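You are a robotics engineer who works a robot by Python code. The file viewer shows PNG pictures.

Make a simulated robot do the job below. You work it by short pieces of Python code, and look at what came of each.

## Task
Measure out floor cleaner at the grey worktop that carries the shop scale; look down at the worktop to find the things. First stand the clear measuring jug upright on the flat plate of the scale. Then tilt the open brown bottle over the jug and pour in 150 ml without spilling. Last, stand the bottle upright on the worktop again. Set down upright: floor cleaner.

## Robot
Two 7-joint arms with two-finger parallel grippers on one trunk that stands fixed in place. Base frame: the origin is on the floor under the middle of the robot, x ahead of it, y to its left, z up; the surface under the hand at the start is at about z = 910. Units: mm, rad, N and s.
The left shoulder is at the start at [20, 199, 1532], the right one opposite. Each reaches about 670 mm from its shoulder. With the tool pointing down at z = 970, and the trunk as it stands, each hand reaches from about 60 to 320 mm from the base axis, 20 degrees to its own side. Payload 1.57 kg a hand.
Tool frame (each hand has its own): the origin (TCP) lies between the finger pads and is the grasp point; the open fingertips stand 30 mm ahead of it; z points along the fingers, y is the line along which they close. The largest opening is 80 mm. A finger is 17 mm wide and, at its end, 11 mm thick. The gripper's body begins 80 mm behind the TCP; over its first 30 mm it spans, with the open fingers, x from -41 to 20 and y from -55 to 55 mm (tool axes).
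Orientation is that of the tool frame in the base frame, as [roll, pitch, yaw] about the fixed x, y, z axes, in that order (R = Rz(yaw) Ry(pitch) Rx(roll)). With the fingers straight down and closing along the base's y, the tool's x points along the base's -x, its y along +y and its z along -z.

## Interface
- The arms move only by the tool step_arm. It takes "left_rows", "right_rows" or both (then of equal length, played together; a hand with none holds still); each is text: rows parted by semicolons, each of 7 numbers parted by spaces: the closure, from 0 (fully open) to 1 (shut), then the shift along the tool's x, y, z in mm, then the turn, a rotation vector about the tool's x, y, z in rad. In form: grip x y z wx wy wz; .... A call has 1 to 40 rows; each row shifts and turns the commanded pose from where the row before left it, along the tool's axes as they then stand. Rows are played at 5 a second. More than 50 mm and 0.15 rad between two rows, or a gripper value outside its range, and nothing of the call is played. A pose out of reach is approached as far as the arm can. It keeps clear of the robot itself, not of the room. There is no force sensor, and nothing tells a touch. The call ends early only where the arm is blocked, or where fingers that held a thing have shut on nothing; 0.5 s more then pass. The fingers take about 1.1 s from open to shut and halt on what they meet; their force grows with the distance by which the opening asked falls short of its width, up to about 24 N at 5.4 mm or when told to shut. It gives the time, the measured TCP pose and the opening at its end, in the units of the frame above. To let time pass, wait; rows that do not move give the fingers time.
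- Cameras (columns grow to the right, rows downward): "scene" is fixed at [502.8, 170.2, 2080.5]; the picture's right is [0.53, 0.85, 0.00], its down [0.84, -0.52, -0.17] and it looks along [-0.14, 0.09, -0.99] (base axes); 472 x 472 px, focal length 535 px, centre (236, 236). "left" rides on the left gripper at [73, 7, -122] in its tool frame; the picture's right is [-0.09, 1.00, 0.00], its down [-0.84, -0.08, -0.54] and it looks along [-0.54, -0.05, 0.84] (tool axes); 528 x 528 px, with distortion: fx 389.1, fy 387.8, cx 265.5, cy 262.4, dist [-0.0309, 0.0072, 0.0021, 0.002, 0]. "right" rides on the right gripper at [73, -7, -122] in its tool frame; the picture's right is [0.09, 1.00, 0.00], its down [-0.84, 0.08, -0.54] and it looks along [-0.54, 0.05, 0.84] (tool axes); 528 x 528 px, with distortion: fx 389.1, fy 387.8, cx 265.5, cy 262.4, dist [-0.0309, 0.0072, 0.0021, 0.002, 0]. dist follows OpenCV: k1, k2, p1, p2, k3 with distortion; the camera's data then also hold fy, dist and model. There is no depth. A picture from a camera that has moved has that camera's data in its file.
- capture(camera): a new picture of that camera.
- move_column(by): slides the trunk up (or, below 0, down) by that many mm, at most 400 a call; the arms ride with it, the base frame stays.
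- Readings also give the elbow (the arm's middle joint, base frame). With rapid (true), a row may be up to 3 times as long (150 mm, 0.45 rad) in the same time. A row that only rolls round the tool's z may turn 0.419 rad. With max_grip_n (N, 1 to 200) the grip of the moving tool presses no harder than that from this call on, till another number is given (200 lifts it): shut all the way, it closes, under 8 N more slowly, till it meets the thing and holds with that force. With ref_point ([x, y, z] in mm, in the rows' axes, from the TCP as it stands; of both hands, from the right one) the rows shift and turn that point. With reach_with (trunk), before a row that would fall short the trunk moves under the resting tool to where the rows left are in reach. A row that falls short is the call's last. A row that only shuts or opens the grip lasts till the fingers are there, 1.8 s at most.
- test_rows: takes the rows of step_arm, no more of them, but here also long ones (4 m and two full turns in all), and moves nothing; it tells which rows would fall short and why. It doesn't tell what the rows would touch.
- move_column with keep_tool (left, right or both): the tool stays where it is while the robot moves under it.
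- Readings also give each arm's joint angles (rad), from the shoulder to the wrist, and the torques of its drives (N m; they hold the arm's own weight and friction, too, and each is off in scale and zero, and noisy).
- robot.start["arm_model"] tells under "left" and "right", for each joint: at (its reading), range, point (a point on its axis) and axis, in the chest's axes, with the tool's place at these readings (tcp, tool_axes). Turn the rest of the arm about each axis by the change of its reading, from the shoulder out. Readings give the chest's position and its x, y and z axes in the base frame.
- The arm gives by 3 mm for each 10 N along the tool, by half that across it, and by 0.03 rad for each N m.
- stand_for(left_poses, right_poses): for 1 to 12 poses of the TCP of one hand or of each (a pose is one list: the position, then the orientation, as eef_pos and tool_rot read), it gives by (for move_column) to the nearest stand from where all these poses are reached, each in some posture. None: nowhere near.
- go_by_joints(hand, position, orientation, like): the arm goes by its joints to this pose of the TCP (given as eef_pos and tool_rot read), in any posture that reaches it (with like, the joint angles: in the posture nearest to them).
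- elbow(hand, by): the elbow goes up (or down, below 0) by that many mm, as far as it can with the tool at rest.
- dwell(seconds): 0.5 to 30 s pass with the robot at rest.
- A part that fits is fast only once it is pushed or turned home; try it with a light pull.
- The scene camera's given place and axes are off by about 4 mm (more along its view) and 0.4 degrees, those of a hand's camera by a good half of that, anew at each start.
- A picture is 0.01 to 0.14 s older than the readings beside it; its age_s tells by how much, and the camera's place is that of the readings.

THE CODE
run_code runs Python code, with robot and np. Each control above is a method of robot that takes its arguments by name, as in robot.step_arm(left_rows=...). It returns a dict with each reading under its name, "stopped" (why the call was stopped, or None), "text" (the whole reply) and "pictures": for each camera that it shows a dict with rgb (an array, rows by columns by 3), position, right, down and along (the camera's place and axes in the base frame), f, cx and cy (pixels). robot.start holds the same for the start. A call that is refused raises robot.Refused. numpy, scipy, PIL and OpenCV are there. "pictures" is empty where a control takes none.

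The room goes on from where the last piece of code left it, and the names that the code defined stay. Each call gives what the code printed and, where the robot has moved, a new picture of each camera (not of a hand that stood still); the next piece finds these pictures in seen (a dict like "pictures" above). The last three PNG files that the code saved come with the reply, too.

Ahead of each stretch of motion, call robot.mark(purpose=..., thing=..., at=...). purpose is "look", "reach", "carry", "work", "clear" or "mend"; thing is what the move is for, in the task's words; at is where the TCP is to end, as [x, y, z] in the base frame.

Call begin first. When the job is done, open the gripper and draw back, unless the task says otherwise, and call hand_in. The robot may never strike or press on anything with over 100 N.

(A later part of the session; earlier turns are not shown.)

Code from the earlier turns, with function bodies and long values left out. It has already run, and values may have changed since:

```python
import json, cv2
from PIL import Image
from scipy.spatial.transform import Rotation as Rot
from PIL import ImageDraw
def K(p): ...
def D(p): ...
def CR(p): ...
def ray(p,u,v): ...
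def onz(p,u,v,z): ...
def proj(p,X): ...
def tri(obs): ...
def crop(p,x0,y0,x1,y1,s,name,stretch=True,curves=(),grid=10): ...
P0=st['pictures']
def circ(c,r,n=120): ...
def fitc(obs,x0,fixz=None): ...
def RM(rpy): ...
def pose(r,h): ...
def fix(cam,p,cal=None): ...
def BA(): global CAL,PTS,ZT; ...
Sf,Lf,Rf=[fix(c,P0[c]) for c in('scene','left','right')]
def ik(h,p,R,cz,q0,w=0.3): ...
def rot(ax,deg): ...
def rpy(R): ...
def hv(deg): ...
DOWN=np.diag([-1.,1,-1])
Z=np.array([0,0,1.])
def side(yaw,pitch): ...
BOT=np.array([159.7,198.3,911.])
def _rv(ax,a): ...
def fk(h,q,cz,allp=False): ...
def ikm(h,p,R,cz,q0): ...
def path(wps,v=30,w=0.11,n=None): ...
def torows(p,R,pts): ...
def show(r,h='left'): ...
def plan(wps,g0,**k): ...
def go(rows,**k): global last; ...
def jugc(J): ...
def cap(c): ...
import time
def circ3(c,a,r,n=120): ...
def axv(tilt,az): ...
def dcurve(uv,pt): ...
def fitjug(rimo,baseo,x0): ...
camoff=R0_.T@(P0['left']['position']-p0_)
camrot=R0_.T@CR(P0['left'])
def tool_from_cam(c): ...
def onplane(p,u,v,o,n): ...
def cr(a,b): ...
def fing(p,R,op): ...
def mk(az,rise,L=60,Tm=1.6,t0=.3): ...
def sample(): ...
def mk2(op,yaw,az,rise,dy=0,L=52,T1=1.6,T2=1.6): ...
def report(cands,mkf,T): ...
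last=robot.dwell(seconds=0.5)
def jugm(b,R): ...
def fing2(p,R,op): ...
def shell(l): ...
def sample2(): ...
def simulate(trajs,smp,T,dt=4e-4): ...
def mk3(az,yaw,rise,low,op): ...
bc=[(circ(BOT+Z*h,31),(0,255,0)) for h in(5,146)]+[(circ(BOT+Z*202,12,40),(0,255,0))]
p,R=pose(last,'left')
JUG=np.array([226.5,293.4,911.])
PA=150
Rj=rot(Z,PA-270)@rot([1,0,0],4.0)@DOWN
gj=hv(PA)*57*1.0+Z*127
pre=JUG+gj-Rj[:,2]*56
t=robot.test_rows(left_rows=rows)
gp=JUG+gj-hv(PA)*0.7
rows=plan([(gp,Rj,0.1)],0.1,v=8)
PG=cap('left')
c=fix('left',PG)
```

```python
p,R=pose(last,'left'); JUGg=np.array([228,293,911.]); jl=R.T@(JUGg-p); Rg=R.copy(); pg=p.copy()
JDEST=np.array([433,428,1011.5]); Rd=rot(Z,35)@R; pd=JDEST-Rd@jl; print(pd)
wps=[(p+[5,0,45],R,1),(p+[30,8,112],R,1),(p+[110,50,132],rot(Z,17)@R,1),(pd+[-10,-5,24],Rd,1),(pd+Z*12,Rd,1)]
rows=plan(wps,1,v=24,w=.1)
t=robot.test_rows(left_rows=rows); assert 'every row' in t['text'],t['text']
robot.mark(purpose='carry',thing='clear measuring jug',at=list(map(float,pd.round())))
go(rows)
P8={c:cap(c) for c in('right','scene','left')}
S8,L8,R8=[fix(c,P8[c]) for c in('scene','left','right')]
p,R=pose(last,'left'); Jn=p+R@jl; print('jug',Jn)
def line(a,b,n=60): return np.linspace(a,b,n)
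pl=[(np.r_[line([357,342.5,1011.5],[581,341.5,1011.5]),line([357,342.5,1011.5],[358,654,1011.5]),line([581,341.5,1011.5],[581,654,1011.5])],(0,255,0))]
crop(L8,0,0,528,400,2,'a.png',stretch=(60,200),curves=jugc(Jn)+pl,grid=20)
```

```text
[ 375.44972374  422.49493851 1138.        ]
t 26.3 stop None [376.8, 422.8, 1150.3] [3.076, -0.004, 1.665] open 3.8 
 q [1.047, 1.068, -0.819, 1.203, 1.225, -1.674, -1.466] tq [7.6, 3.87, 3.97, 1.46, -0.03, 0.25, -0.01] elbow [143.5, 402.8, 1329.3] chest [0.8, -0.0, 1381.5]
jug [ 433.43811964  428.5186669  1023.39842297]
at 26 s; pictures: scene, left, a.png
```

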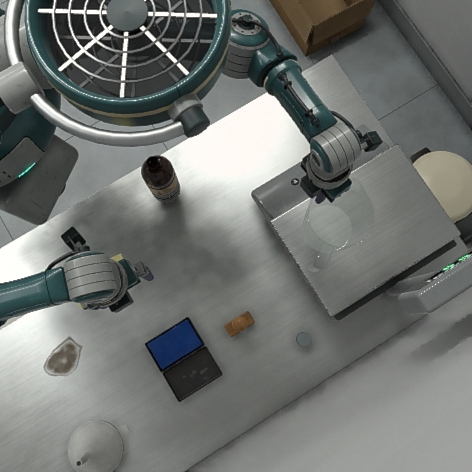

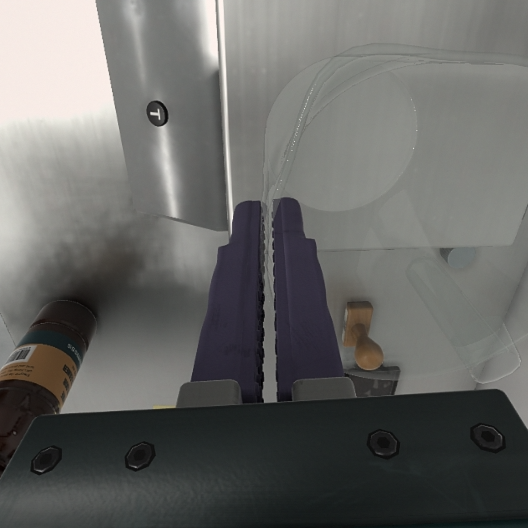

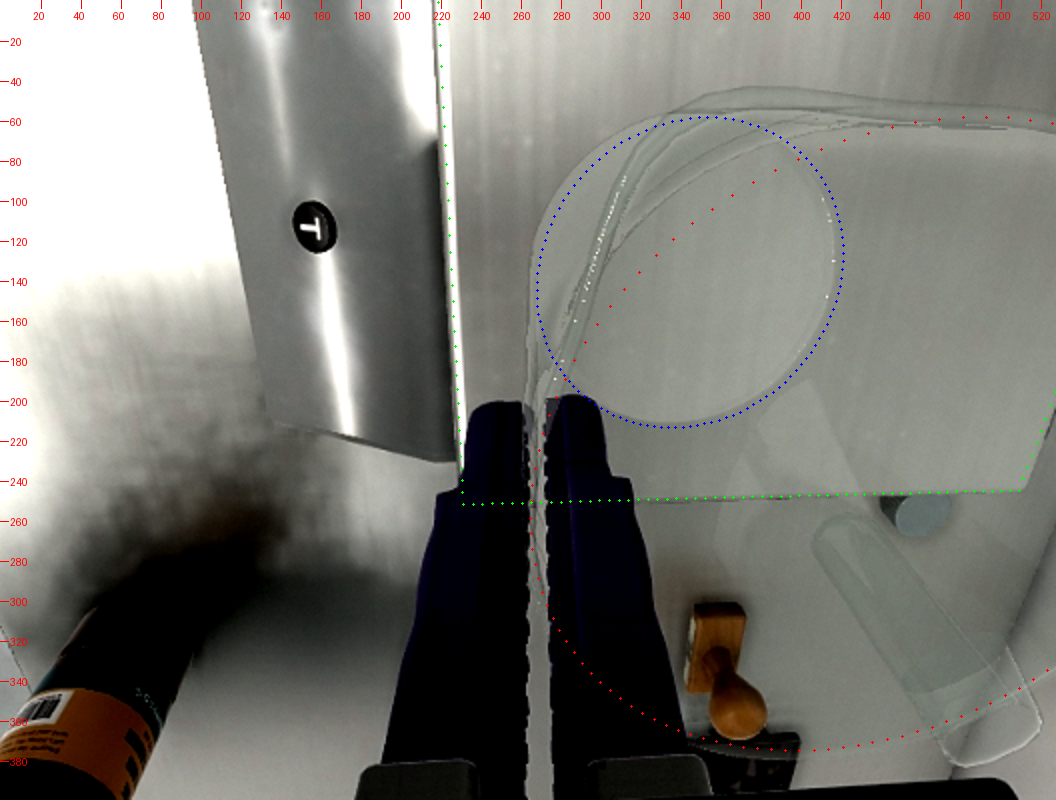

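```python
p,R=pose(last,'left')
go(plan([(p-Z*12.3,Rd,1)],1,n=4))
time.sleep(.5)
P9={c:cap(c) for c in('scene','left')}
im=np.concatenate([P0['scene']['rgb'][245:290,420:472],P8['scene']['rgb'][245:290,420:472],P9['scene']['rgb'][245:290,420:472]],1)
Image.fromarray(im).resize((im.shape[1]*8,im.shape[0]*8),Image.BICUBIC).save('a.png')
```

```text
t 27.4 stop None [376.1, 422.7, 1142.5] [3.067, -0.001, 1.656] open 3.8 
 q [1.011, 1.079, -0.813, 1.22, 1.234, -1.637, -1.468] tq [5.0, 2.12, 1.78, 0.8, -0.29, 0.73, 0.04] elbow [138.3, 401.6, 1329.1] chest [1.0, 0.4, 1381.7]
at 27 s; pictures: scene, left, a.png
```

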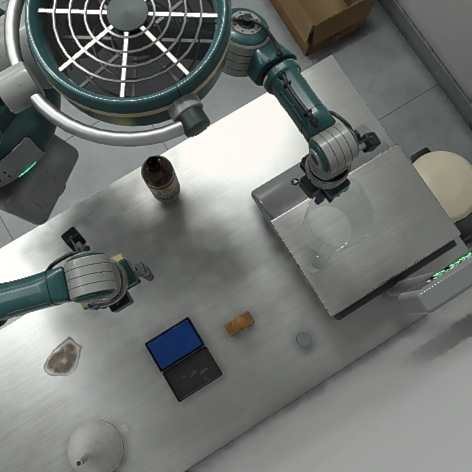

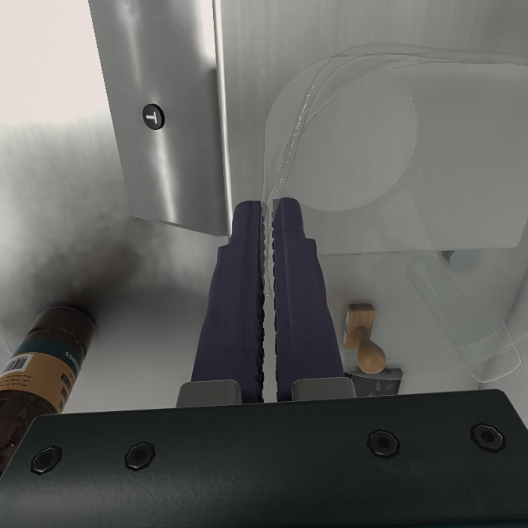

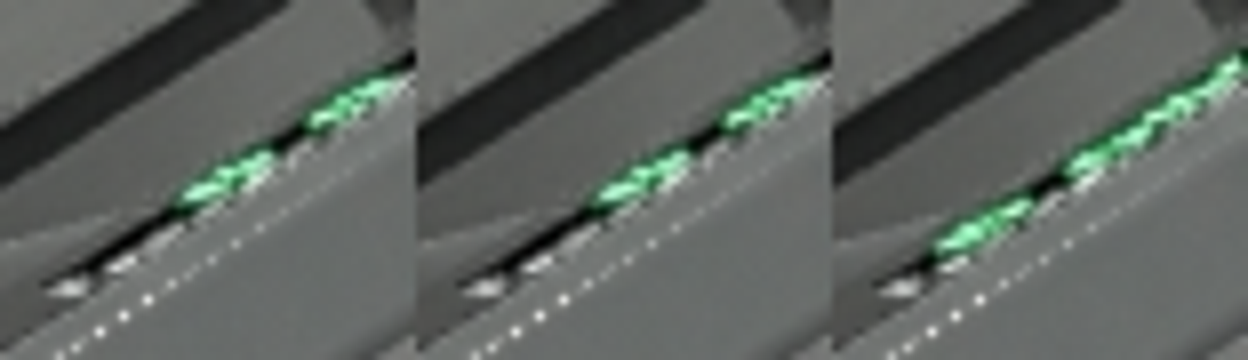

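```python
pcmd=p-Z*12.3
def sideB(yaw,pitch): return side(yaw,pitch)@rot(Z,180)
JP=np.array([432,429,1016.]); RIMZ=1156
o,d=ray(Sf,455,263);DISP=o+d*(497.5-o[1])/d[1];print('display',DISP)
def camat(p,R):
    c=dict(P0['left']);c['position']=p+R@camoff;c['right'],c['down'],c['along']=(R@camrot).T;return fix('left',c)
for yaw in(-85,-70,-55):
    Rb=sideB(yaw,20); out=[]
    for pp in(BOT+Z*88-hv(yaw)*90+Z*50,BOT+Z*88,BOT+Z*230):
        q,e,mg=ikm('left',pp,Rb,1381,np.array([-.6,.7,.2,1.4,2.2,-.9,-2.1])); out.append(f'{q.round(1)} e{e:.0f} m{mg:.2f}')
    print(yaw,*out)
HM=114
def pourpose(th,phi,spin,back=4,mz=None):
    T=rot(hv(phi+90),th);ax=T@Z;R=T@sideB(phi+90-spin,20);t=np.radians(th)
    if mz is None: mz=(59-back)/np.tan(t)+31.5/np.sin(t)+12
    m=JP*[1,1,0]-hv(phi)*back+Z*(RIMZ+mz);return m-ax*HM,R
for phi,spin in((-100,0),(-100,10),(-110,5),(-90,10),(-80,10)):
    print(phi,spin);q=np.array([.4,1,0,1,2,-.9,-2.])
    for th in(40,60,75,85,95):
        pp,Rp=pourpose(th,phi,spin);q,e,mg=ikm('left',pp,Rp,1381,q)
        print('   ',th,pp.round(),q.round(2),f'e{e:.0f} m{mg:.2f}',proj(camat(pp,Rp),[DISP+[0,45,0],DISP-[0,15,0]]).round().tolist())
```

```text
display [ 594.02142011  497.5        1286.59351141]
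-85 [-0.5  1.   0.1  1.3  2.3 -1.6 -2.2] e0 m0.43 [-0.4  0.8 -0.1  1.4  2.1 -1.3 -2.2] e0 m0.66 [-0.7  0.7  0.5  2.   2.1 -1.5 -1.6] e0 m0.44
-70 [-0.8  0.6  0.5  1.5  2.1 -1.6 -2.1] e0 m0.39 [-0.6  0.5  0.2  1.5  2.  -1.3 -2.1] e0 m0.53 [-0.8  0.4  0.7  2.2  1.9 -1.5 -1.5] e0 m0.34
-55 [-0.8  0.3  0.8  1.6  1.9 -1.6 -2. ] e0 m0.33 [-0.7  0.2  0.5  1.7  1.8 -1.3 -2. ] e0 m0.44 [-0.8  0.1  0.8  2.3  1.8 -1.5 -1.4] e0 m0.20
-100 0
    40 [ 445.  505. 1195.] [ 0.04  0.85  0.39  1.35  1.47 -0.57 -1.46] e0 m1.17 [[425.0, 243.0], [361.0, 294.0]]
    60 [ 450.  530. 1179.] [ 0.16  0.72  0.46  1.17  1.59 -0.55 -2.14] e0 m0.86 [[432.0, 231.0], [388.0, 298.0]]
    75 [ 452.  541. 1186.] [ 0.26  0.61  0.61  1.09  1.58 -0.62 -2.58] e0 m0.42 [[421.0, 203.0], [396.0, 279.0]]
    85 [ 452.  545. 1194.] [ 0.32  0.56  0.7   1.06  1.57 -0.67 -2.85] e0 m0.15 [[406.0, 183.0], [396.0, 262.0]]
    95 [ 452.  545. 1205.] [ 0.31  0.54  0.72  1.11  1.57 -0.67 -3.  ] e6 m0.00 [[385.0, 162.0], [390.0, 242.0]]
-100 10
    40 [ 445.  505. 1195.] [ 0.16  0.95  0.33  1.2   1.59 -0.78 -1.6 ] e0 m1.16 [[471.0, 246.0], [399.0, 296.0]]
    60 [ 450.  530. 1179.] [ 0.19  0.87  0.34  1.12  1.56 -0.66 -2.03] e0 m0.98 [[479.0, 233.0], [429.0, 302.0]]
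    75 [ 452.  541. 1186.] [ 0.18  0.84  0.36  1.13  1.57 -0.55 -2.29] e0 m0.71 [[467.0, 203.0], [438.0, 283.0]]
    85 [ 452.  545. 1194.] [ 0.16  0.82  0.38  1.16  1.57 -0.49 -2.47] e0 m0.53 [[450.0, 180.0], [438.0, 264.0]]
    95 [ 452.  545. 1205.] [ 0.15  0.79  0.41  1.2   1.57 -0.45 -2.66] e0 m0.35 [[427.0, 158.0], [433.0, 244.0]]
-110 5
    40 [ 458.  502. 1195.] [ 0.38  0.89  0.3   0.94  1.69 -0.94 -1.9 ] e0 m0.91 [[491.0, 227.0], [411.0, 279.0]]
    60 [ 467.  526. 1179.] [ 0.5   0.78  0.46  0.74  1.59 -0.93 -2.45] e0 m0.55 [[490.0, 206.0], [432.0, 277.0]]
    75 [ 471.  536. 1186.] [ 0.55  0.74  0.56  0.69  1.57 -0.91 -2.8 ] e0 m0.20 [[468.0, 170.0], [433.0, 253.0]]
    85 [ 472.  539. 1194.] [ 0.55  0.7   0.62  0.71  1.57 -0.91 -3.  ] e1 m0.00 [[443.0, 145.0], [426.0, 233.0]]
    95 [ 472.  539. 1205.] [ 0.43  0.67  0.61  0.93  1.57 -0.82 -3.  ] e13 m0.00 [[412.0, 121.0], [413.0, 211.0]]
-90 10
    40 [ 432.  506. 1195.] [-0.02  0.87  0.44  1.47  1.21 -0.68 -1.17] e0 m1.04 [[432.0, 264.0], [369.0, 313.0]]
    60 [ 432.  532. 1179.] [-0.03  0.85  0.39  1.4   1.12 -0.49 -1.45] e0 m1.11 [[449.0, 260.0], [407.0, 326.0]]
    75 [ 432.  543. 1186.] [-0.06  0.87  0.35  1.4   0.98 -0.35 -1.52] e0 m1.10 [[448.0, 236.0], [425.0, 312.0]]
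    85 [ 432.  547. 1194.] [-0.07  0.88  0.33  1.42  0.8  -0.28 -1.49] e0 m1.08 [[439.0, 217.0], [431.0, 296.0]]
    95 [ 432.  547. 1205.] [-0.08  0.87  0.33  1.45  0.57 -0.23 -1.44] e0 m1.06 [[425.0, 196.0], [433.0, 276.0]]
-80 10
    40 [ 419.  505. 1195.] [-0.08  0.77  0.49  1.68  0.77 -0.71 -0.75] e0 m0.84 [[397.0, 283.0], [342.0, 332.0]]
    60 [ 414.  530. 1179.] [-0.1   0.74  0.45  1.61  0.56 -0.57 -0.95] e0 m0.90 [[423.0, 287.0], [387.0, 352.0]]
    75 [ 412.  541. 1186.] [-0.1   0.74  0.43  1.61  0.35 -0.5  -1.  ] e0 m0.90 [[431.0, 269.0], [413.0, 342.0]]
    85 [ 412.  545. 1194.] [-0.11  0.73  0.42  1.62  0.19 -0.47 -1.01] e0 m0.89 [[431.0, 252.0], [426.0, 328.0]]
    95 [ 412.  545. 1205.] [-0.12  0.73  0.4   1.64  0.   -0.44 -0.99] e0 m0.88 [[425.0, 233.0], [434.0, 310.0]]
at 27 s; pictures: none, as the robot has not moved
```

```python
Rb=sideB(-75,20); GH=88; gb=BOT+Z*GH; preb=gb-Rb[:,2]*100
up=pcmd-Rd[:,2]*68
pts=[(pcmd+Z*4,Rd,1.0),(pcmd+Z*4,Rd,0.45)]
pts+=path([(pcmd+Z*4,Rd,.45),(up,Rd,.45),(np.array([270,388,1190.]),sideB(-81,62),.2),(np.array([155,320,1075.]),sideB(-76,26),0),(preb,Rb,0)],v=24,w=.11)
rows=torows(pcmd,Rd,pts); print(len(pts))
t=robot.test_rows(left_rows=rows); assert 'every row' in t['text'],t['text']
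rl=rows.split('; ')
robot.mark(purpose='clear',thing='clear measuring jug',at=list(map(float,up.round())))
go('; '.join(rl[:2]))
assert last['left_opening']>35 and not last['stopped']
robot.mark(purpose='reach',thing='open brown bottle',at=list(map(float,gb.round())))
go('; '.join(rl[2:])); print(preb,rpy(Rb))
P10={c:cap(c) for c in('scene','left')}
S10,L10=[fix(c,P10[c]) for c in('scene','left')]
bc=[(circ(BOT+Z*h,31),(0,255,0)) for h in(5,GH,146)]+[(circ(BOT+Z*202,12,40),(0,255,0))]
crop(L10,100,0,440,420,2,'a.png',stretch=False,curves=bc,grid=20)
crop(S10,280,175,385,280,9,'b.png',curves=jugc(JP))
```

```text
22
Traceback (most recent call last):
  File "code34", line 7, in <module>
    t=robot.test_rows(left_rows=rows); assert 'every row' in t['text'],t['text']
                                              ^^^^^^^^^^^^^^^^^^^^^^^^
AssertionError: left hand would fall short: row 22 (row 22: joint 2, 3 at its end (1 is at the shoulder); short by 5.0 mm and 0.0 rad; another posture of the arm reaches the last pose; with reach_with the robot looks for a place from which the rows are in reach)
at 27 s; pictures: scene
```

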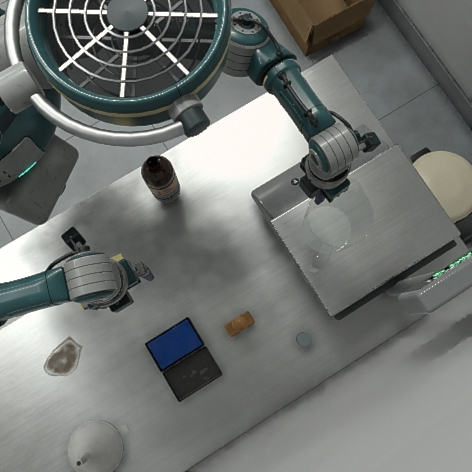

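```python
qa,e,mg=ik('left',up,Rd,1381,np.array(last['left_joint angles']));print(qa.round(2),e,mg)
qb,e,mg=ikm('left',preb,Rb,1381,np.array([-.6,.7,.2,1.4,2.2,-1.3,-2.1]));print(qb.round(2),e,mg)
jp=[]
for u in np.linspace(0,1,13):
    pp,RR,J=fk('left',qa+(qb-qa)*u,1381,True); jp.append((pp,RR,0))
    print(round(u,2),'tcp',pp.round(),'tips',(pp+RR@[0,50,30]).round(),(pp+RR@[0,-50,30]).round(),'cam',(pp+RR@[103,7,-130]).round(),'wrist',J[5].round(),'elbow',J[3].round())
```

```text
[ 1.18  1.09 -0.79  1.25  1.23 -1.84 -1.45] 0.00013895114211670917 0.16769432522538685
[-0.67  0.81  0.29  1.29  2.22 -1.55 -2.21] 0.010724930457146847 0.4541252983835278
0.0 tcp [ 372.  422. 1206.] tips [ 424.  427. 1180.] [ 324.  418. 1172.] cam [ 360.  524. 1336.] wrist [ 357.  420. 1415.] elbow [ 145.  402. 1349.]
0.08 tcp [ 362.  395. 1171.] tips [ 413.  391. 1142.] [ 313.  391. 1140.] cam [ 367.  512. 1288.] wrist [ 358.  419. 1380.] elbow [ 142.  400. 1330.]
0.17 tcp [ 348.  369. 1140.] tips [ 397.  358. 1110.] [ 297.  365. 1112.] cam [ 366.  500. 1240.] wrist [ 355.  420. 1343.] elbow [ 136.  398. 1311.]
0.25 tcp [ 330.  344. 1113.] tips [ 377.  327. 1083.] [ 278.  339. 1087.] cam [ 358.  486. 1194.] wrist [ 348.  422. 1307.] elbow [ 127.  396. 1293.]
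0.33 tcp [ 310.  322. 1090.] tips [ 356.  300. 1062.] [ 257.  316. 1066.] cam [ 345.  473. 1151.] wrist [ 335.  425. 1272.] elbow [ 115.  393. 1276.]
0.42 tcp [ 288.  303. 1072.] tips [ 333.  277. 1046.] [ 235.  294. 1050.] cam [ 325.  460. 1112.] wrist [ 317.  429. 1238.] elbow [  99.  391. 1260.]
0.5 tcp [ 266.  288. 1058.] tips [ 311.  259. 1035.] [ 212.  276. 1038.] cam [ 301.  449. 1077.] wrist [ 295.  434. 1206.] elbow [  81.  389. 1247.]
0.58 tcp [ 243.  277. 1047.] tips [ 289.  247. 1028.] [ 190.  261. 1030.] cam [ 273.  440. 1047.] wrist [ 269.  440. 1178.] elbow [  61.  387. 1237.]
0.67 tcp [ 221.  270. 1040.] tips [ 269.  240. 1023.] [ 169.  249. 1024.] cam [ 242.  434. 1023.] wrist [ 238.  446. 1153.] elbow [  38.  385. 1230.]
0.75 tcp [ 200.  268. 1035.] tips [ 249.  240. 1021.] [ 149.  242. 1021.] cam [ 209.  431. 1004.] wrist [ 203.  454. 1133.] elbow [  14.  383. 1226.]
0.83 tcp [ 178.  270. 1033.] tips [ 230.  246. 1020.] [ 130.  240. 1021.] cam [174. 431. 991.] wrist [ 166.  462. 1117.] elbow [ -10.  381. 1227.]
0.92 tcp [ 157.  277. 1032.] tips [ 211.  258. 1021.] [ 112.  242. 1021.] cam [138. 435. 983.] wrist [ 126.  471. 1108.] elbow [ -35.  379. 1231.]
1.0 tcp [ 135.  289. 1033.] tips [ 191.  275. 1023.] [  94.  249. 1023.] cam [101. 443. 981.] wrist [  84.  480. 1105.] elbow [ -59.  377. 1240.]
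at 27 s; pictures: none, as the robot has not moved
```

```python
pts=[(pcmd+Z*4,Rd,1.0),(pcmd+Z*4,Rd,0.45)]
pts+=path([(pcmd+Z*4,Rd,.45),(up,Rd,.45),(np.array([305,375,1192.]),sideB(-84,80),.4),(np.array([258,320,1100.]),sideB(-82,55),.2),(np.array([195,298,1048.]),sideB(-78,32),0),(preb,Rb,0)],v=25,w=.11)
rows=torows(pcmd,Rd,pts); print(len(pts))
q=np.array(last['left_joint angles'])
for pp,RR,g in pts[2::2]:
    q,e,mg=ik('left',pp,RR,1381,q); print(pp.round(),q.round(2),round(mg,2),'tips',(pp+RR@[0,51-40*g,30]).round(),(pp+RR@[0,-51+40*g,30]).round(),'cam',(pp+RR@[103,7,-130]).round())
def longrows(p,R,L):
    rows=[]
    for p2,R2 in L:
        rows.append('0 '+' '.join(f'{x:.4f}' for x in np.r_[R.T@(p2-p),Rot.from_matrix(R.T@R2).as_rotvec()]));p,R=p2,R2
    return '; '.join(rows)
later=[(gb,Rb),(gb+Z*70,Rb),(np.array([260,400,1170.]),sideB(-45,20)),(np.array([370,530,1210.]),rot(hv(-10),20)@sideB(-28,20))]+[pourpose(th,-100,15) for th in(45,70,95)]
print(robot.test_rows(left_rows=rows+'; '+longrows(preb,Rb,later))['text'])
```

```text
22
[ 377.  423. 1148.] [ 1.04  1.07 -0.81  1.21  1.23 -1.66 -1.47] 0.34 tips [ 412.  426. 1121.] [ 346.  420. 1116.] cam [ 365.  525. 1279.]
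[ 375.  423. 1191.] [ 1.15  1.08 -0.8   1.23  1.23 -1.79 -1.46] 0.21 tips [ 410.  426. 1164.] [ 344.  420. 1159.] cam [ 363.  524. 1322.]
[ 361.  416. 1205.] [ 1.14  1.12 -0.77  1.28  1.3  -1.85 -1.43] 0.16 tips [ 396.  418. 1176.] [ 329.  411. 1173.] cam [ 351.  524. 1330.]
[ 313.  382. 1195.] [ 0.97  1.34 -0.76  1.59  1.59 -1.74 -1.25] 0.26 tips [ 348.  381. 1166.] [ 279.  374. 1165.] cam [ 306.  503. 1308.]
[ 288.  355. 1170.] [ 0.83  1.5  -0.84  1.71  1.82 -1.48 -1.28] 0.53 tips [ 327.  350. 1142.] [ 252.  342. 1142.] cam [ 279.  493. 1262.]
[ 271.  331. 1124.] [ 0.69  1.57 -0.98  1.72  2.04 -1.18 -1.46] 0.79 tips [ 314.  322. 1098.] [ 232.  312. 1098.] cam [ 258.  483. 1189.]
[ 247.  314. 1087.] [ 0.56  1.59 -1.13  1.66  2.36 -0.99 -1.8 ] 0.5 tips [ 295.  302. 1064.] [ 206.  289. 1064.] cam [ 229.  476. 1121.]
[ 214.  303. 1058.] [ 0.39  1.55 -1.26  1.54  2.78 -0.97 -2.27] 0.08 tips [ 266.  289. 1040.] [ 170.  270. 1039.] cam [ 189.  467. 1057.]
[ 173.  294. 1040.] [-0.53  1.37 -0.42  1.4   2.86 -1.14 -2.47] 0.0 tips [ 229.  280. 1027.] [ 129.  256. 1027.] cam [ 143.  454. 1008.]
[ 140.  290. 1034.] [-0.64  1.25 -0.34  1.31  2.86 -1.27 -2.57] 0.0 tips [ 196.  275. 1023.] [  98.  249. 1023.] cam [106. 444. 984.]
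every row is in reach
at 27 s; pictures: scene
```

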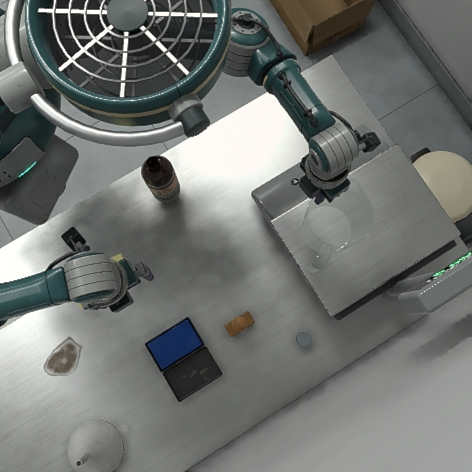

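```python
rl=rows.split('; ')
robot.mark(purpose='clear',thing='clear measuring jug',at=list(map(float,up.round())))
go('; '.join(rl[:2]))
assert last['left_opening']>35 and not last['stopped']
robot.mark(purpose='reach',thing='open brown bottle',at=list(map(float,gb.round())))
go('; '.join(rl[2:])); print(preb,rpy(Rb))
P10={c:cap(c) for c in('scene','left')}
S10,L10=[fix(c,P10[c]) for c in('scene','left')]
bc=[(circ(BOT+Z*h,31),(0,255,0)) for h in(5,GH,146)]+[(circ(BOT+Z*202,12,40),(0,255,0))]
crop(L10,100,0,440,420,3,'a.png',stretch=False,curves=bc,grid=20)
crop(S10,280,175,385,280,9,'b.png',curves=jugc(JP))
```

```text
t 28.7 stop None [376.8, 422.3, 1142.1] [3.067, -0.003, 1.656] open 43.6 
 q [1.016, 1.073, -0.815, 1.213, 1.229, -1.641, -1.47] tq [7.12, 4.26, 3.5, 1.21, -0.05, 0.06, 0.01] elbow [141.3, 400.2, 1332.1] chest [0.9, 0.1, 1381.5]
t 33.4 stop None [135.5, 289.9, 1032.2] [3.137, 1.221, 1.828] open 79.9 
 q [-0.681, 1.169, -0.22, 1.279, 2.761, -1.321, -2.522] tq [-0.06, 6.21, 2.31, 0.59, 0.39, -0.69, 0.06] elbow [-24.9, 416.4, 1286.7] chest [0.7, 0.4, 1380.9]
[ 135.37896532  289.06733712 1033.20201433] [-3.14159265  1.22173048  1.83259571]
at 33 s; pictures: scene, left, a.png, b.png
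```

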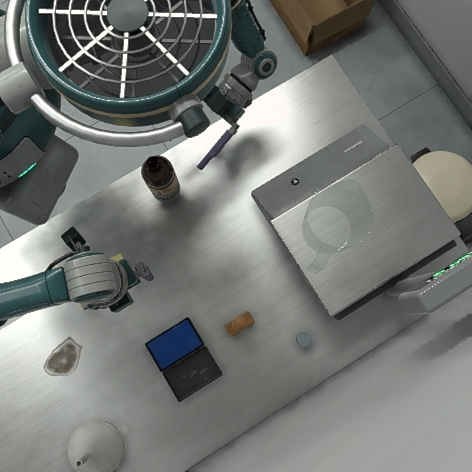

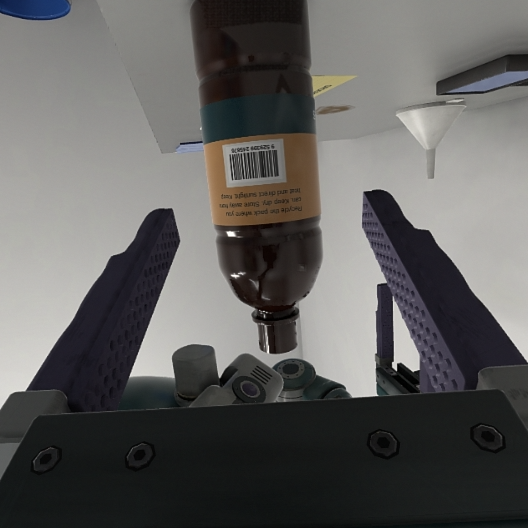

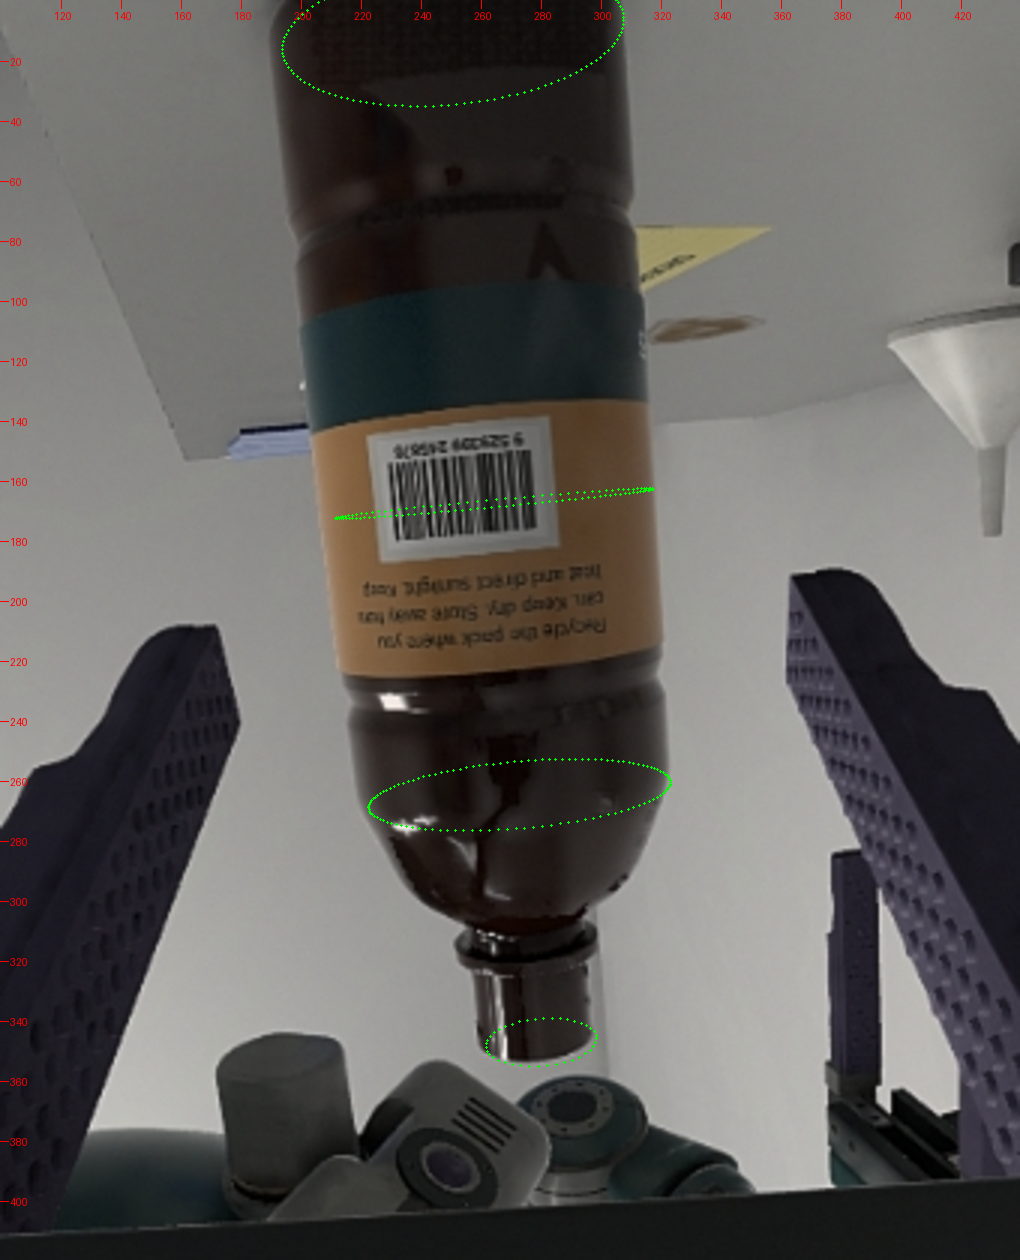

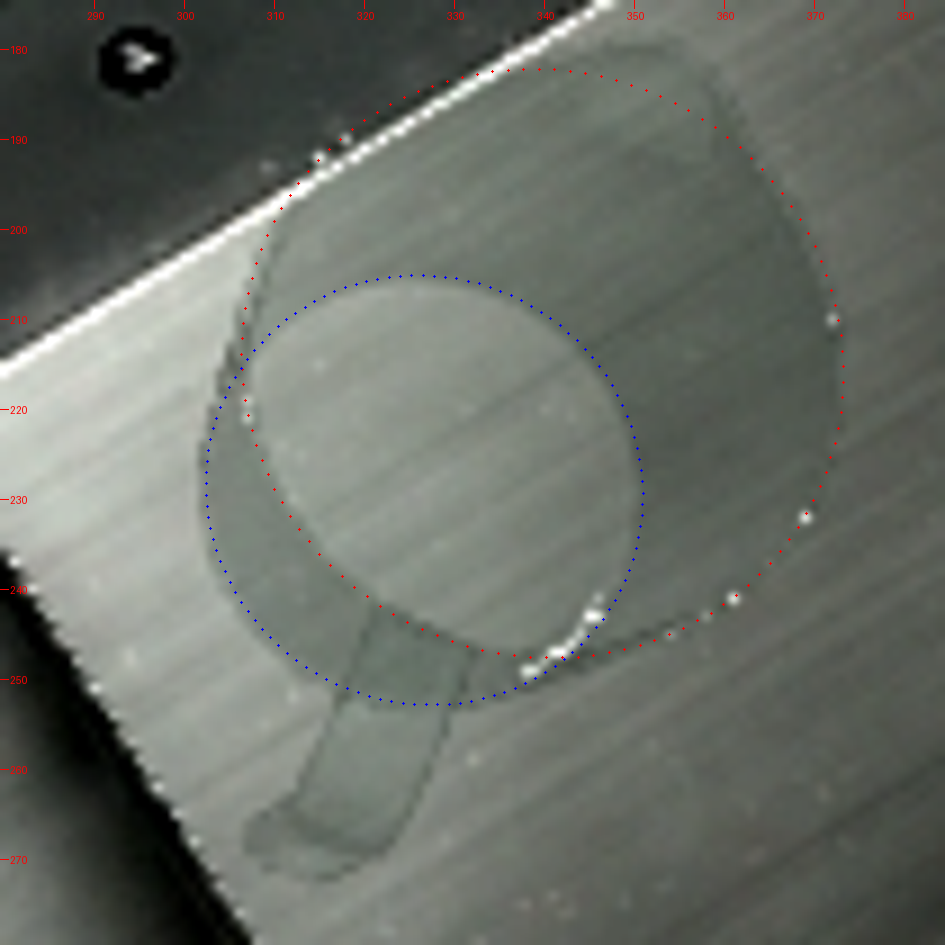

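```python
vd=BOT-L10['position'];vd[2]=0;vd/=np.linalg.norm(vd);lat=np.cross(Z,vd)
g=P10['left']['rgb'].astype(float)
hs=np.arange(0,210,.25);ls=np.arange(-45,45,.25)
G=BOT+hs[::-1,None,None]*Z+ls[None,:,None]*lat
uv=proj(L10,G.reshape(-1,3)).reshape(len(hs),len(ls),2).astype(np.float32)
W=cv2.remap(P10['left']['rgb'],uv[...,0],uv[...,1],cv2.INTER_CUBIC)
Image.fromarray(np.concatenate([W,np.clip((W.astype(float)-10)*4,0,255).astype(np.uint8)],1)).save('a.png')
for h in list(range(10,205,10))+[165,175,198,202]:
    row=W[len(hs)-1-int(h*4),:,2].astype(float);ix=np.where(row<92)[0]
    if len(ix): print(h,ls[ix[0]],ls[ix[-1]],'c',(ls[ix[0]]+ls[ix[-1]])/2,'r',(ls[ix[-1]]-ls[ix[0]])/2)
print(lat)
```

```text
10 -33.5 31.0 c -1.25 r 32.25
20 -33.5 31.0 c -1.25 r 32.25
30 -33.25 31.0 c -1.125 r 32.125
40 -33.0 37.5 c 2.25 r 35.25
50 -33.0 31.0 c -1.0 r 32.0
60 -33.5 44.75 c 5.625 r 39.125
70 -45.0 31.0 c -7.0 r 38.0
80 -32.5 30.75 c -0.875 r 31.625
90 -32.5 30.75 c -0.875 r 31.625
100 -32.25 30.75 c -0.75 r 31.5
110 -32.25 30.75 c -0.75 r 31.5
120 -32.5 30.25 c -1.125 r 31.375
130 -32.75 30.25 c -1.25 r 31.5
140 -32.25 30.25 c -1.0 r 31.25
150 -30.25 28.5 c -0.875 r 29.375
160 -26.75 24.25 c -1.25 r 25.5
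170 -20.0 17.0 c -1.5 r 18.5
180 -16.0 13.5 c -1.25 r 14.75
190 -12.75 10.5 c -1.125 r 11.625
200 -45.0 10.75 c -17.125 r 27.875
165 -24.5 21.5 c -1.5 r 23.0
175 -13.25 11.0 c -1.125 r 12.125
198 -45.0 10.5 c -17.25 r 27.75
202 -45.0 10.5 c -17.25 r 27.75
[ 0.97478853  0.22313071 -0.        ]
at 33 s; pictures: a.png
```

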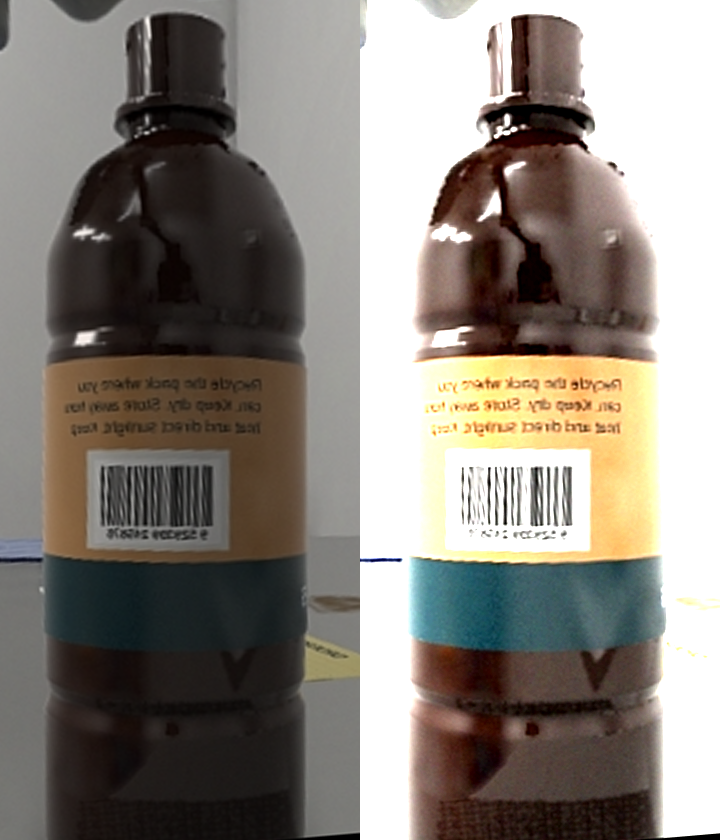

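```python
BOT=BOT-1.1*lat; gb=BOT+Z*GH
def label_off():
    c=cap('left');cf=fix('left',c);ls=np.arange(-38,38,.25)
    uv=proj(cf,BOT+Z*62+ls[:,None]*hv(15)).astype(np.float32)
    w=cv2.remap(c['rgb'],uv[None,:,0],uv[None,:,1],cv2.INTER_LINEAR)[0].astype(float)
    ix=np.where((w[:,2]-w[:,0]>5)&(w[:,0]<75))[0]; return ls[ix[0]],ls[ix[-1]]
print(label_off())
robot.mark(purpose='reach',thing='open brown bottle',at=list(map(float,gb.round())))
go(plan([(gb-Rb[:,2]*52,Rb,0)],0,n=5))
a_,b_=label_off();print(a_,b_)
assert not last['stopped'] and abs(a_+b_)<8 and b_-a_>52
go(plan([(gb,Rb,0)],0,n=6)); print(gb,label_off())
```

```text
(np.float64(-32.0), np.float64(26.75))
t 34.8 stop None [145.5, 244.5, 1016.2] [3.14, 1.22, 1.829] open 79.9 
 q [-0.663, 1.005, -0.119, 1.421, 2.527, -1.204, -2.361] tq [0.51, 5.38, 1.96, 1.02, 0.53, -0.61, 0.06] elbow [-39.8, 400.5, 1262.4] chest [0.7, 0.4, 1381.1]
-36.25 25.0
Traceback (most recent call last):
  File "code39", line 12, in <module>
    assert not last['stopped'] and abs(a_+b_)<8 and b_-a_>52
           ^^^^^^^^^^^^^^^^^^^^^^^^^^^^^^^^^^^^^^^^^^^^^^^^^
AssertionError
at 35 s; pictures: scene, left
```

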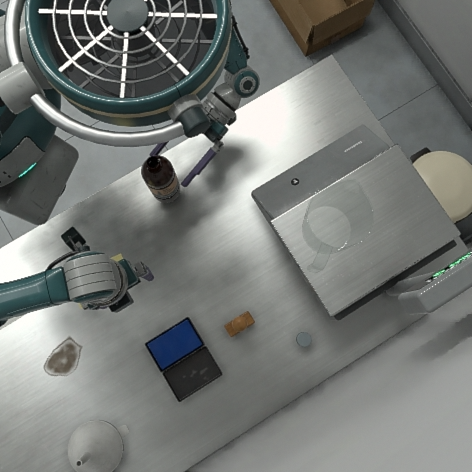

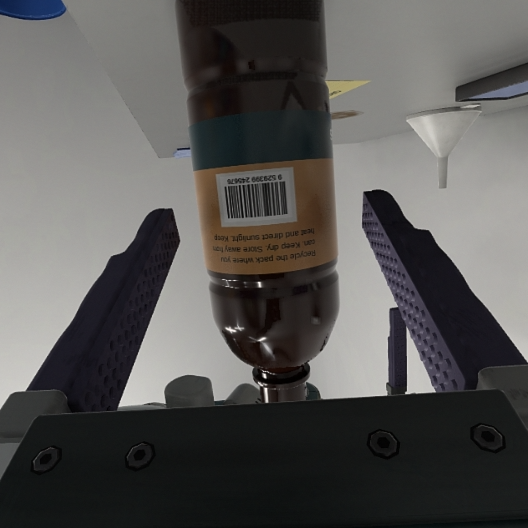

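```python
def label_off():
    c=cap('left');cf=fix('left',c);ls=np.arange(-38,38,.25)
    uv=proj(cf,BOT+Z*100+ls[:,None]*hv(15)).astype(np.float32)
    w=cv2.remap(c['rgb'],uv[None,:,0],uv[None,:,1],cv2.INTER_LINEAR)[0].astype(float)
    ix=np.where((w[:,0]-w[:,2]>14))[0]; return ls[ix[0]],ls[ix[-1]]
a_,b_=label_off();print(a_,b_); assert abs(a_+b_)<7 and b_-a_>56
go(plan([(gb,Rb,0)],0,n=6)); a_,b_=label_off(); print(gb,a_,b_)
assert not last['stopped'] and abs(a_+b_)<7 and b_-a_>56
tq0=np.array(last['left_joint torques'])
go('1 0 0 0 0 0 0',max_grip_n=18)
PB=cap('left')
```

```text
-34.5 31.5
t 36.5 stop None [159.4, 197.7, 999.5] [-3.142, 1.22, 1.829] open 79.9 
 q [-0.571, 0.876, -0.171, 1.497, 2.36, -1.096, -2.248] tq [0.66, 5.12, 2.05, 2.05, 0.52, -0.42, 0.05] elbow [-41.2, 380.2, 1237.5] chest [0.7, 0.4, 1380.9]
[158.62773261 198.05455621 999.        ] -35.75 29.5
t 37.9 stop None [159.5, 197.8, 999.3] [3.121, 1.225, 1.813] open 62.6 
 q [-0.569, 0.869, -0.169, 1.489, 2.361, -1.105, -2.26] tq [0.27, 4.53, 1.95, 1.85, 0.55, -0.56, 0.0] elbow [-41.8, 378.6, 1236.0] chest [0.7, 0.4, 1380.9]
at 38 s; pictures: scene, left
```

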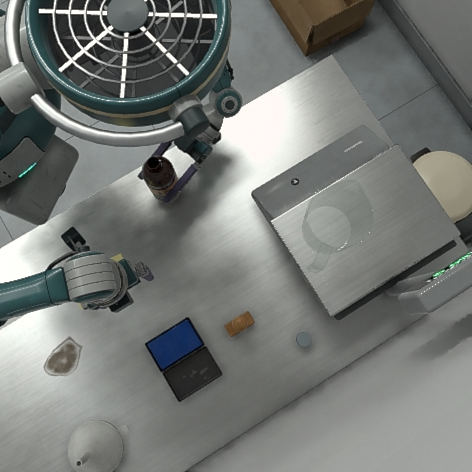

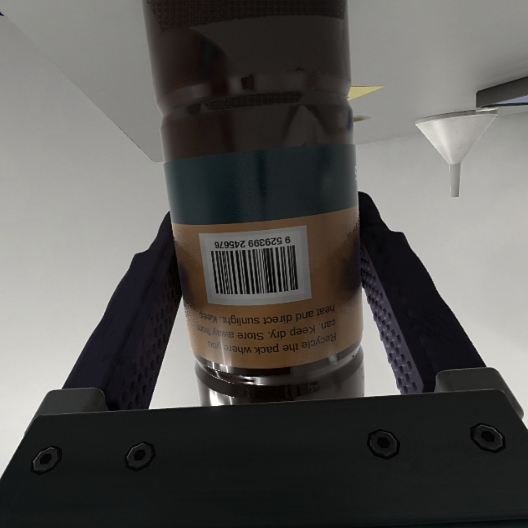

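```python
pB,RB=pose(last,'left'); axl=RB.T@Z; HM=112.3; GHm=pB[2]-911; print(axl,GHm)
prof=np.array([[0,27],[6,31.7],[140,31.5],[150,29.4],[160,25.5],[165,23],[170,18.5],[175,12.1],[177,11.6],[200.5,11.6]])
hh=np.arange(2,200.5,.5);ri=np.interp(hh,*prof.T)-.8;RN=10.5
def vol(th,head=0):
    t=np.radians(th);s=np.clip((-RN+(200.5-hh)/np.tan(t)+head/np.sin(t))/ri,-1,1)
    return (ri**2*(np.arccos(-s)+s*np.sqrt(1-s*s))).sum()*.5e-3
print({th:round(vol(th)) for th in(30,50,60,65,70,72,74,76,78,80,82,84,86,88,90,92,95,100)})
def bpts(p,R):
    a=R@axl;return np.concatenate([circ3(p+a*(h-GHm),a,np.interp(h,*prof.T)+(3 if 177<h<183 else 0),24) for h in np.arange(0,201,5)])
azs=np.arange(0,360,3);RIM=np.array([JP+Z*140+hv(z)*(60+13*np.exp(-((z-125)/17)**2)) for z in azs])
JPTS=np.concatenate([RIM]+[circ(JP+Z*h,49+h*.078,60) for h in range(0,140,10)])
from scipy.spatial import cKDTree
JT=cKDTree(JPTS)
HAND=np.array([[x,y,z] for x in(-65,-41,0,25) for y in(-55,-25,0,25,55) for z in(-80,-110,-150,-200)]+[[103,7,-130],[91,30,-111],[91,-15,-111]]+[[0,s*45,z] for s in(-1,1) for z in(30,0,-40)],float)
def clr(p,R):
    b=bpts(p,R);h=p+HAND@R.T;return round(JT.query(b)[0].min()),round(JT.query(h)[0].min()),round(b[:,2].min()),round(np.degrees(np.arccos((R@axl)[2])))
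PHI,SPIN=-100,15
def pourpose(th,back=None,extra=0):
    if back is None: back=np.interp(th,[45,70],[16,6])
    T=rot(hv(PHI+90),th);ax=T@Z;R=T@sideB(PHI+90-SPIN,20);t=np.radians(th)
    mz=(60-back)/np.tan(t)+31.7/np.sin(t)+12+extra
    m=JP*[1,1,0]-hv(PHI)*back+Z*(RIMZ+mz);return m-ax*HM,R
for th in(45,55,65,75,85,95): print(th,pourpose(th)[0].round(),clr(*pourpose(th)))
wps=[(pB+[0,8,55],RB,1),(np.array([215,355,1150.]),sideB(-55,20),1),(np.array([320,525,1205.]),rot(hv(-10),10)@sideB(-32,20),1),(np.array([410,545,1205.]),rot(hv(-10),32)@sideB(-25,20),1),(*pourpose(52,extra=3),1)]
pts=path([(pB,RB,1)]+wps,v=22,w=.075);print(len(pts))
print([clr(a,b) for a,b,_ in pts])
rows=torows(pB,RB,pts)
print(robot.test_rows(left_rows=rows+'; '+longrows(*pts[-1][:2],[pourpose(75),pourpose(95)]))['text'])
```

```text
[-0.94080584  0.0069793  -0.33887411] 88.29999999999995
{30: 486, 50: 483, 60: 472, 65: 459, 70: 439, 72: 428, 74: 413, 76: 394, 78: 369, 80: 335, 82: 297, 84: 256, 86: 215, 88: 174, 90: 135, 92: 98, 95: 50, 100: 12}
45 [ 449.  523. 1177.] (9, 7, 1096, 45)
55 [ 450.  531. 1176.] (11, 18, 1103, 55)
65 [ 451.  537. 1180.] (11, 24, 1116, 65)
75 [ 452.  542. 1186.] (12, 17, 1134, 75)
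85 [ 452.  545. 1195.] (13, 11, 1156, 85)
95 [ 452.  545. 1205.] (15, 9, 1170, 95)
34
[(273, 211, 915, 0), (272, 209, 927, 0), (269, 209, 946, 0), (264, 208, 965, 0), (258, 209, 980, 0), (247, 207, 994, 0), (233, 200, 1006, 0), (216, 190, 1018, 0), (198, 179, 1029, 0), (180, 169, 1039, 0), (163, 150, 1048, 0), (148, 131, 1056, 0), (134, 115, 1064, 0), (120, 99, 1071, 1), (107, 85, 1079, 2), (95, 75, 1086, 3), (85, 70, 1093, 4), (77, 69, 1100, 5), (72, 67, 1105, 6), (64, 69, 1109, 7), (58, 73, 1112, 8), (51, 70, 1113, 9), (45, 57, 1113, 13), (39, 41, 1113, 17), (36, 27, 1113, 21), (36, 20, 1114, 25), (38, 19, 1115, 29), (40, 21, 1116, 33), (40, 20, 1116, 37), (35, 20, 1113, 41), (27, 20, 1109, 45), (19, 19, 1106, 49), (14, 17, 1104, 51), (12, 16, 1103, 52)]
every row is in reach
at 38 s; pictures: scene
```

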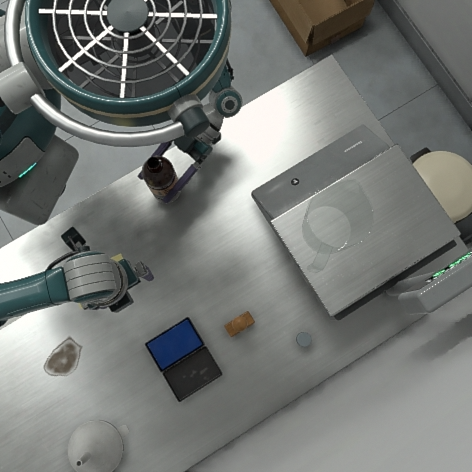

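```python
HAND=np.array([[x,y,z] for x in(-41,-20,0,22) for y in(-58,-25,0,25,58) for z in(-80,-95,-110,-150,-200)]+[[-65,y,z] for y in(-22,22) for z in(-95,-130)]+[[103,7,-130],[91,30,-111],[91,-15,-111]]+[[0,s*47,z] for s in(-1,1) for z in(30,0,-40)],float)
def pp_(th): return pourpose(th,extra=np.interp(th,[52,70],[9,3]))
for th in(52,65,75,85,95): print(th,pp_(th)[0].round(),clr(*pp_(th)))
wps=[(pB+[0,8,55],RB,1),(np.array([215,355,1150.]),sideB(-55,20),1),(np.array([320,530,1210.]),rot(hv(-10),10)@sideB(-32,20),1),(np.array([410,550,1212.]),rot(hv(-10),32)@sideB(-25,20),1),(*pp_(52),1)]
pts=path([(pB,RB,1)]+wps,v=22,w=.075);cl=np.array([clr(a,b) for a,b,_ in pts]);print(len(pts),cl.min(0)); assert cl[:,:2].min()>=15
rows=torows(pB,RB,pts)
t=robot.test_rows(left_rows=rows); assert 'every row' in t['text'],t['text']
robot.mark(purpose='carry',thing='open brown bottle',at=list(map(float,pts[-1][0].round())))
go(rows); CMD=pp_(52); print(CMD[0],rpy(CMD[1]))
p,R=pose(last,'left');print('tilt',np.degrees(np.arccos((R@axl)[2])))
```

```text
52 [ 450.  529. 1185.] (17, 16, 1109, 52)
65 [ 451.  537. 1184.] (16, 26, 1121, 65)
75 [ 452.  542. 1189.] (15, 21, 1137, 75)
85 [ 452.  545. 1198.] (16, 20, 1159, 85)
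95 [ 452.  545. 1208.] (18, 22, 1173, 95)
34 [ 17  16 915   0]
t 45.4 stop None [447.9, 530.5, 1182.3] [2.064, 0.536, 1.796] open 62.6 
 q [0.284, 1.091, 0.009, 0.988, 1.89, -0.679, -1.977] tq [6.75, 10.68, 5.1, 2.83, 0.63, 0.89, -0.03] elbow [78.5, 412.6, 1284.8] chest [0.5, 0.2, 1381.3]
[ 449.65890965  529.14865323 1184.65326106] [2.05692969 0.53376334 1.79011255]
tilt 51.413492069263654
at 45 s; pictures: scene, left
```

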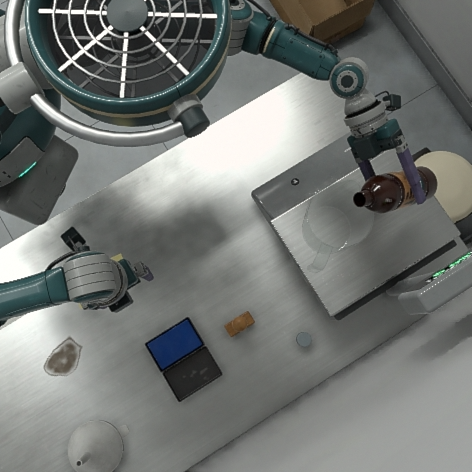

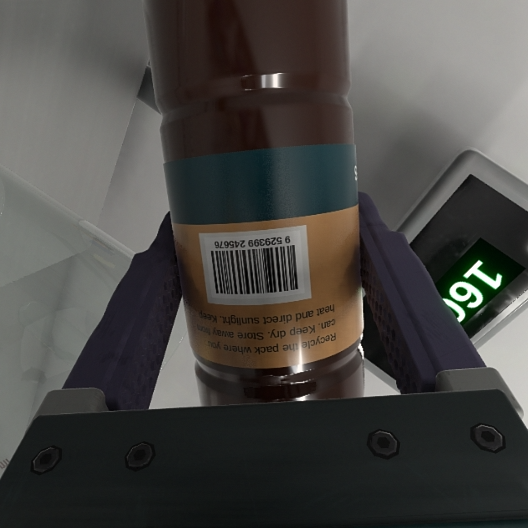

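```python
P11={c:cap(c) for c in('scene','left')}
S11,L11=[fix(c,P11[c]) for c in('scene','left')]
def rect(c,s=6,xd=594):
    cf=fix('left',c);ys=np.arange(550,450,-1/s);zs=np.arange(1315,1255,-1/s)
    G=np.stack(np.broadcast_arrays(xd,ys[None,:],zs[:,None]),-1).reshape(-1,3)
    uv=proj(cf,G).reshape(len(zs),len(ys),2).astype(np.float32)
    return cv2.remap(c['rgb'],uv[...,0],uv[...,1],cv2.INTER_CUBIC)
Image.fromarray(rect(P11['left'],10)).save('a.png')
p,R=pose(last,'left');a=R@axl;mouth=p+a*HM;print('mouth',mouth)
crop(S11,290,150,450,280,6,'b.png',stretch=False,curves=jugc(JP)+[(circ3(mouth,a,11.6,30),(0,255,0)),(np.array([[*mouth[:2],RIMZ]]),(255,255,0))])
im=Image.fromarray(P11['left']['rgb']).resize((1056,1056));d=ImageDraw.Draw(im)
box=np.array([[594,533,1298],[594,482,1298],[594,482,1274],[594,533,1274],[594,533,1298]])
for th,col in((52,'white'),(70,'yellow'),(80,'red'),(92,'cyan')):
    d.line([tuple(x) for x in proj(camat(*pp_(th)),box)*2],fill=col)
im.crop((660,300,1056,800)).resize((792,1000)).save('c.png')
# rough load from the drive torques
def grav(q,pt_local):
    pp,RR,J=fk('left',q,1381,True);X=pp+RR@pt_local;out=[]
    for i in range(7):
        dq=np.array(q,float);dq[i]+=1e-4;p2,R2=fk('left',dq,1381);out.append(((p2+R2@pt_local)[2]-X[2])/1e-4*9.81e-3)
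    return np.array(out)
print(grav([-0.571,0.876,-0.171,1.497,2.36,-1.096,-2.248],np.array([0,0,-120.])).round(2),grav(last['left_joint angles'],np.array([0,0,-120.])).round(2),grav(last['left_joint angles'],-axl*20).round(2))
```

```text
mouth [ 433.73857815  443.86859073 1252.34100983]
[ 1.08  0.89  1.19  1.46  0.57 -0.52  0.  ] [3.13 3.17 2.35 1.51 0.43 0.44 0.  ] [ 4.24  3.27  3.32  2.04  0.87  1.08 -0.14]
at 45 s; pictures: a.png, b.png, c.png
```

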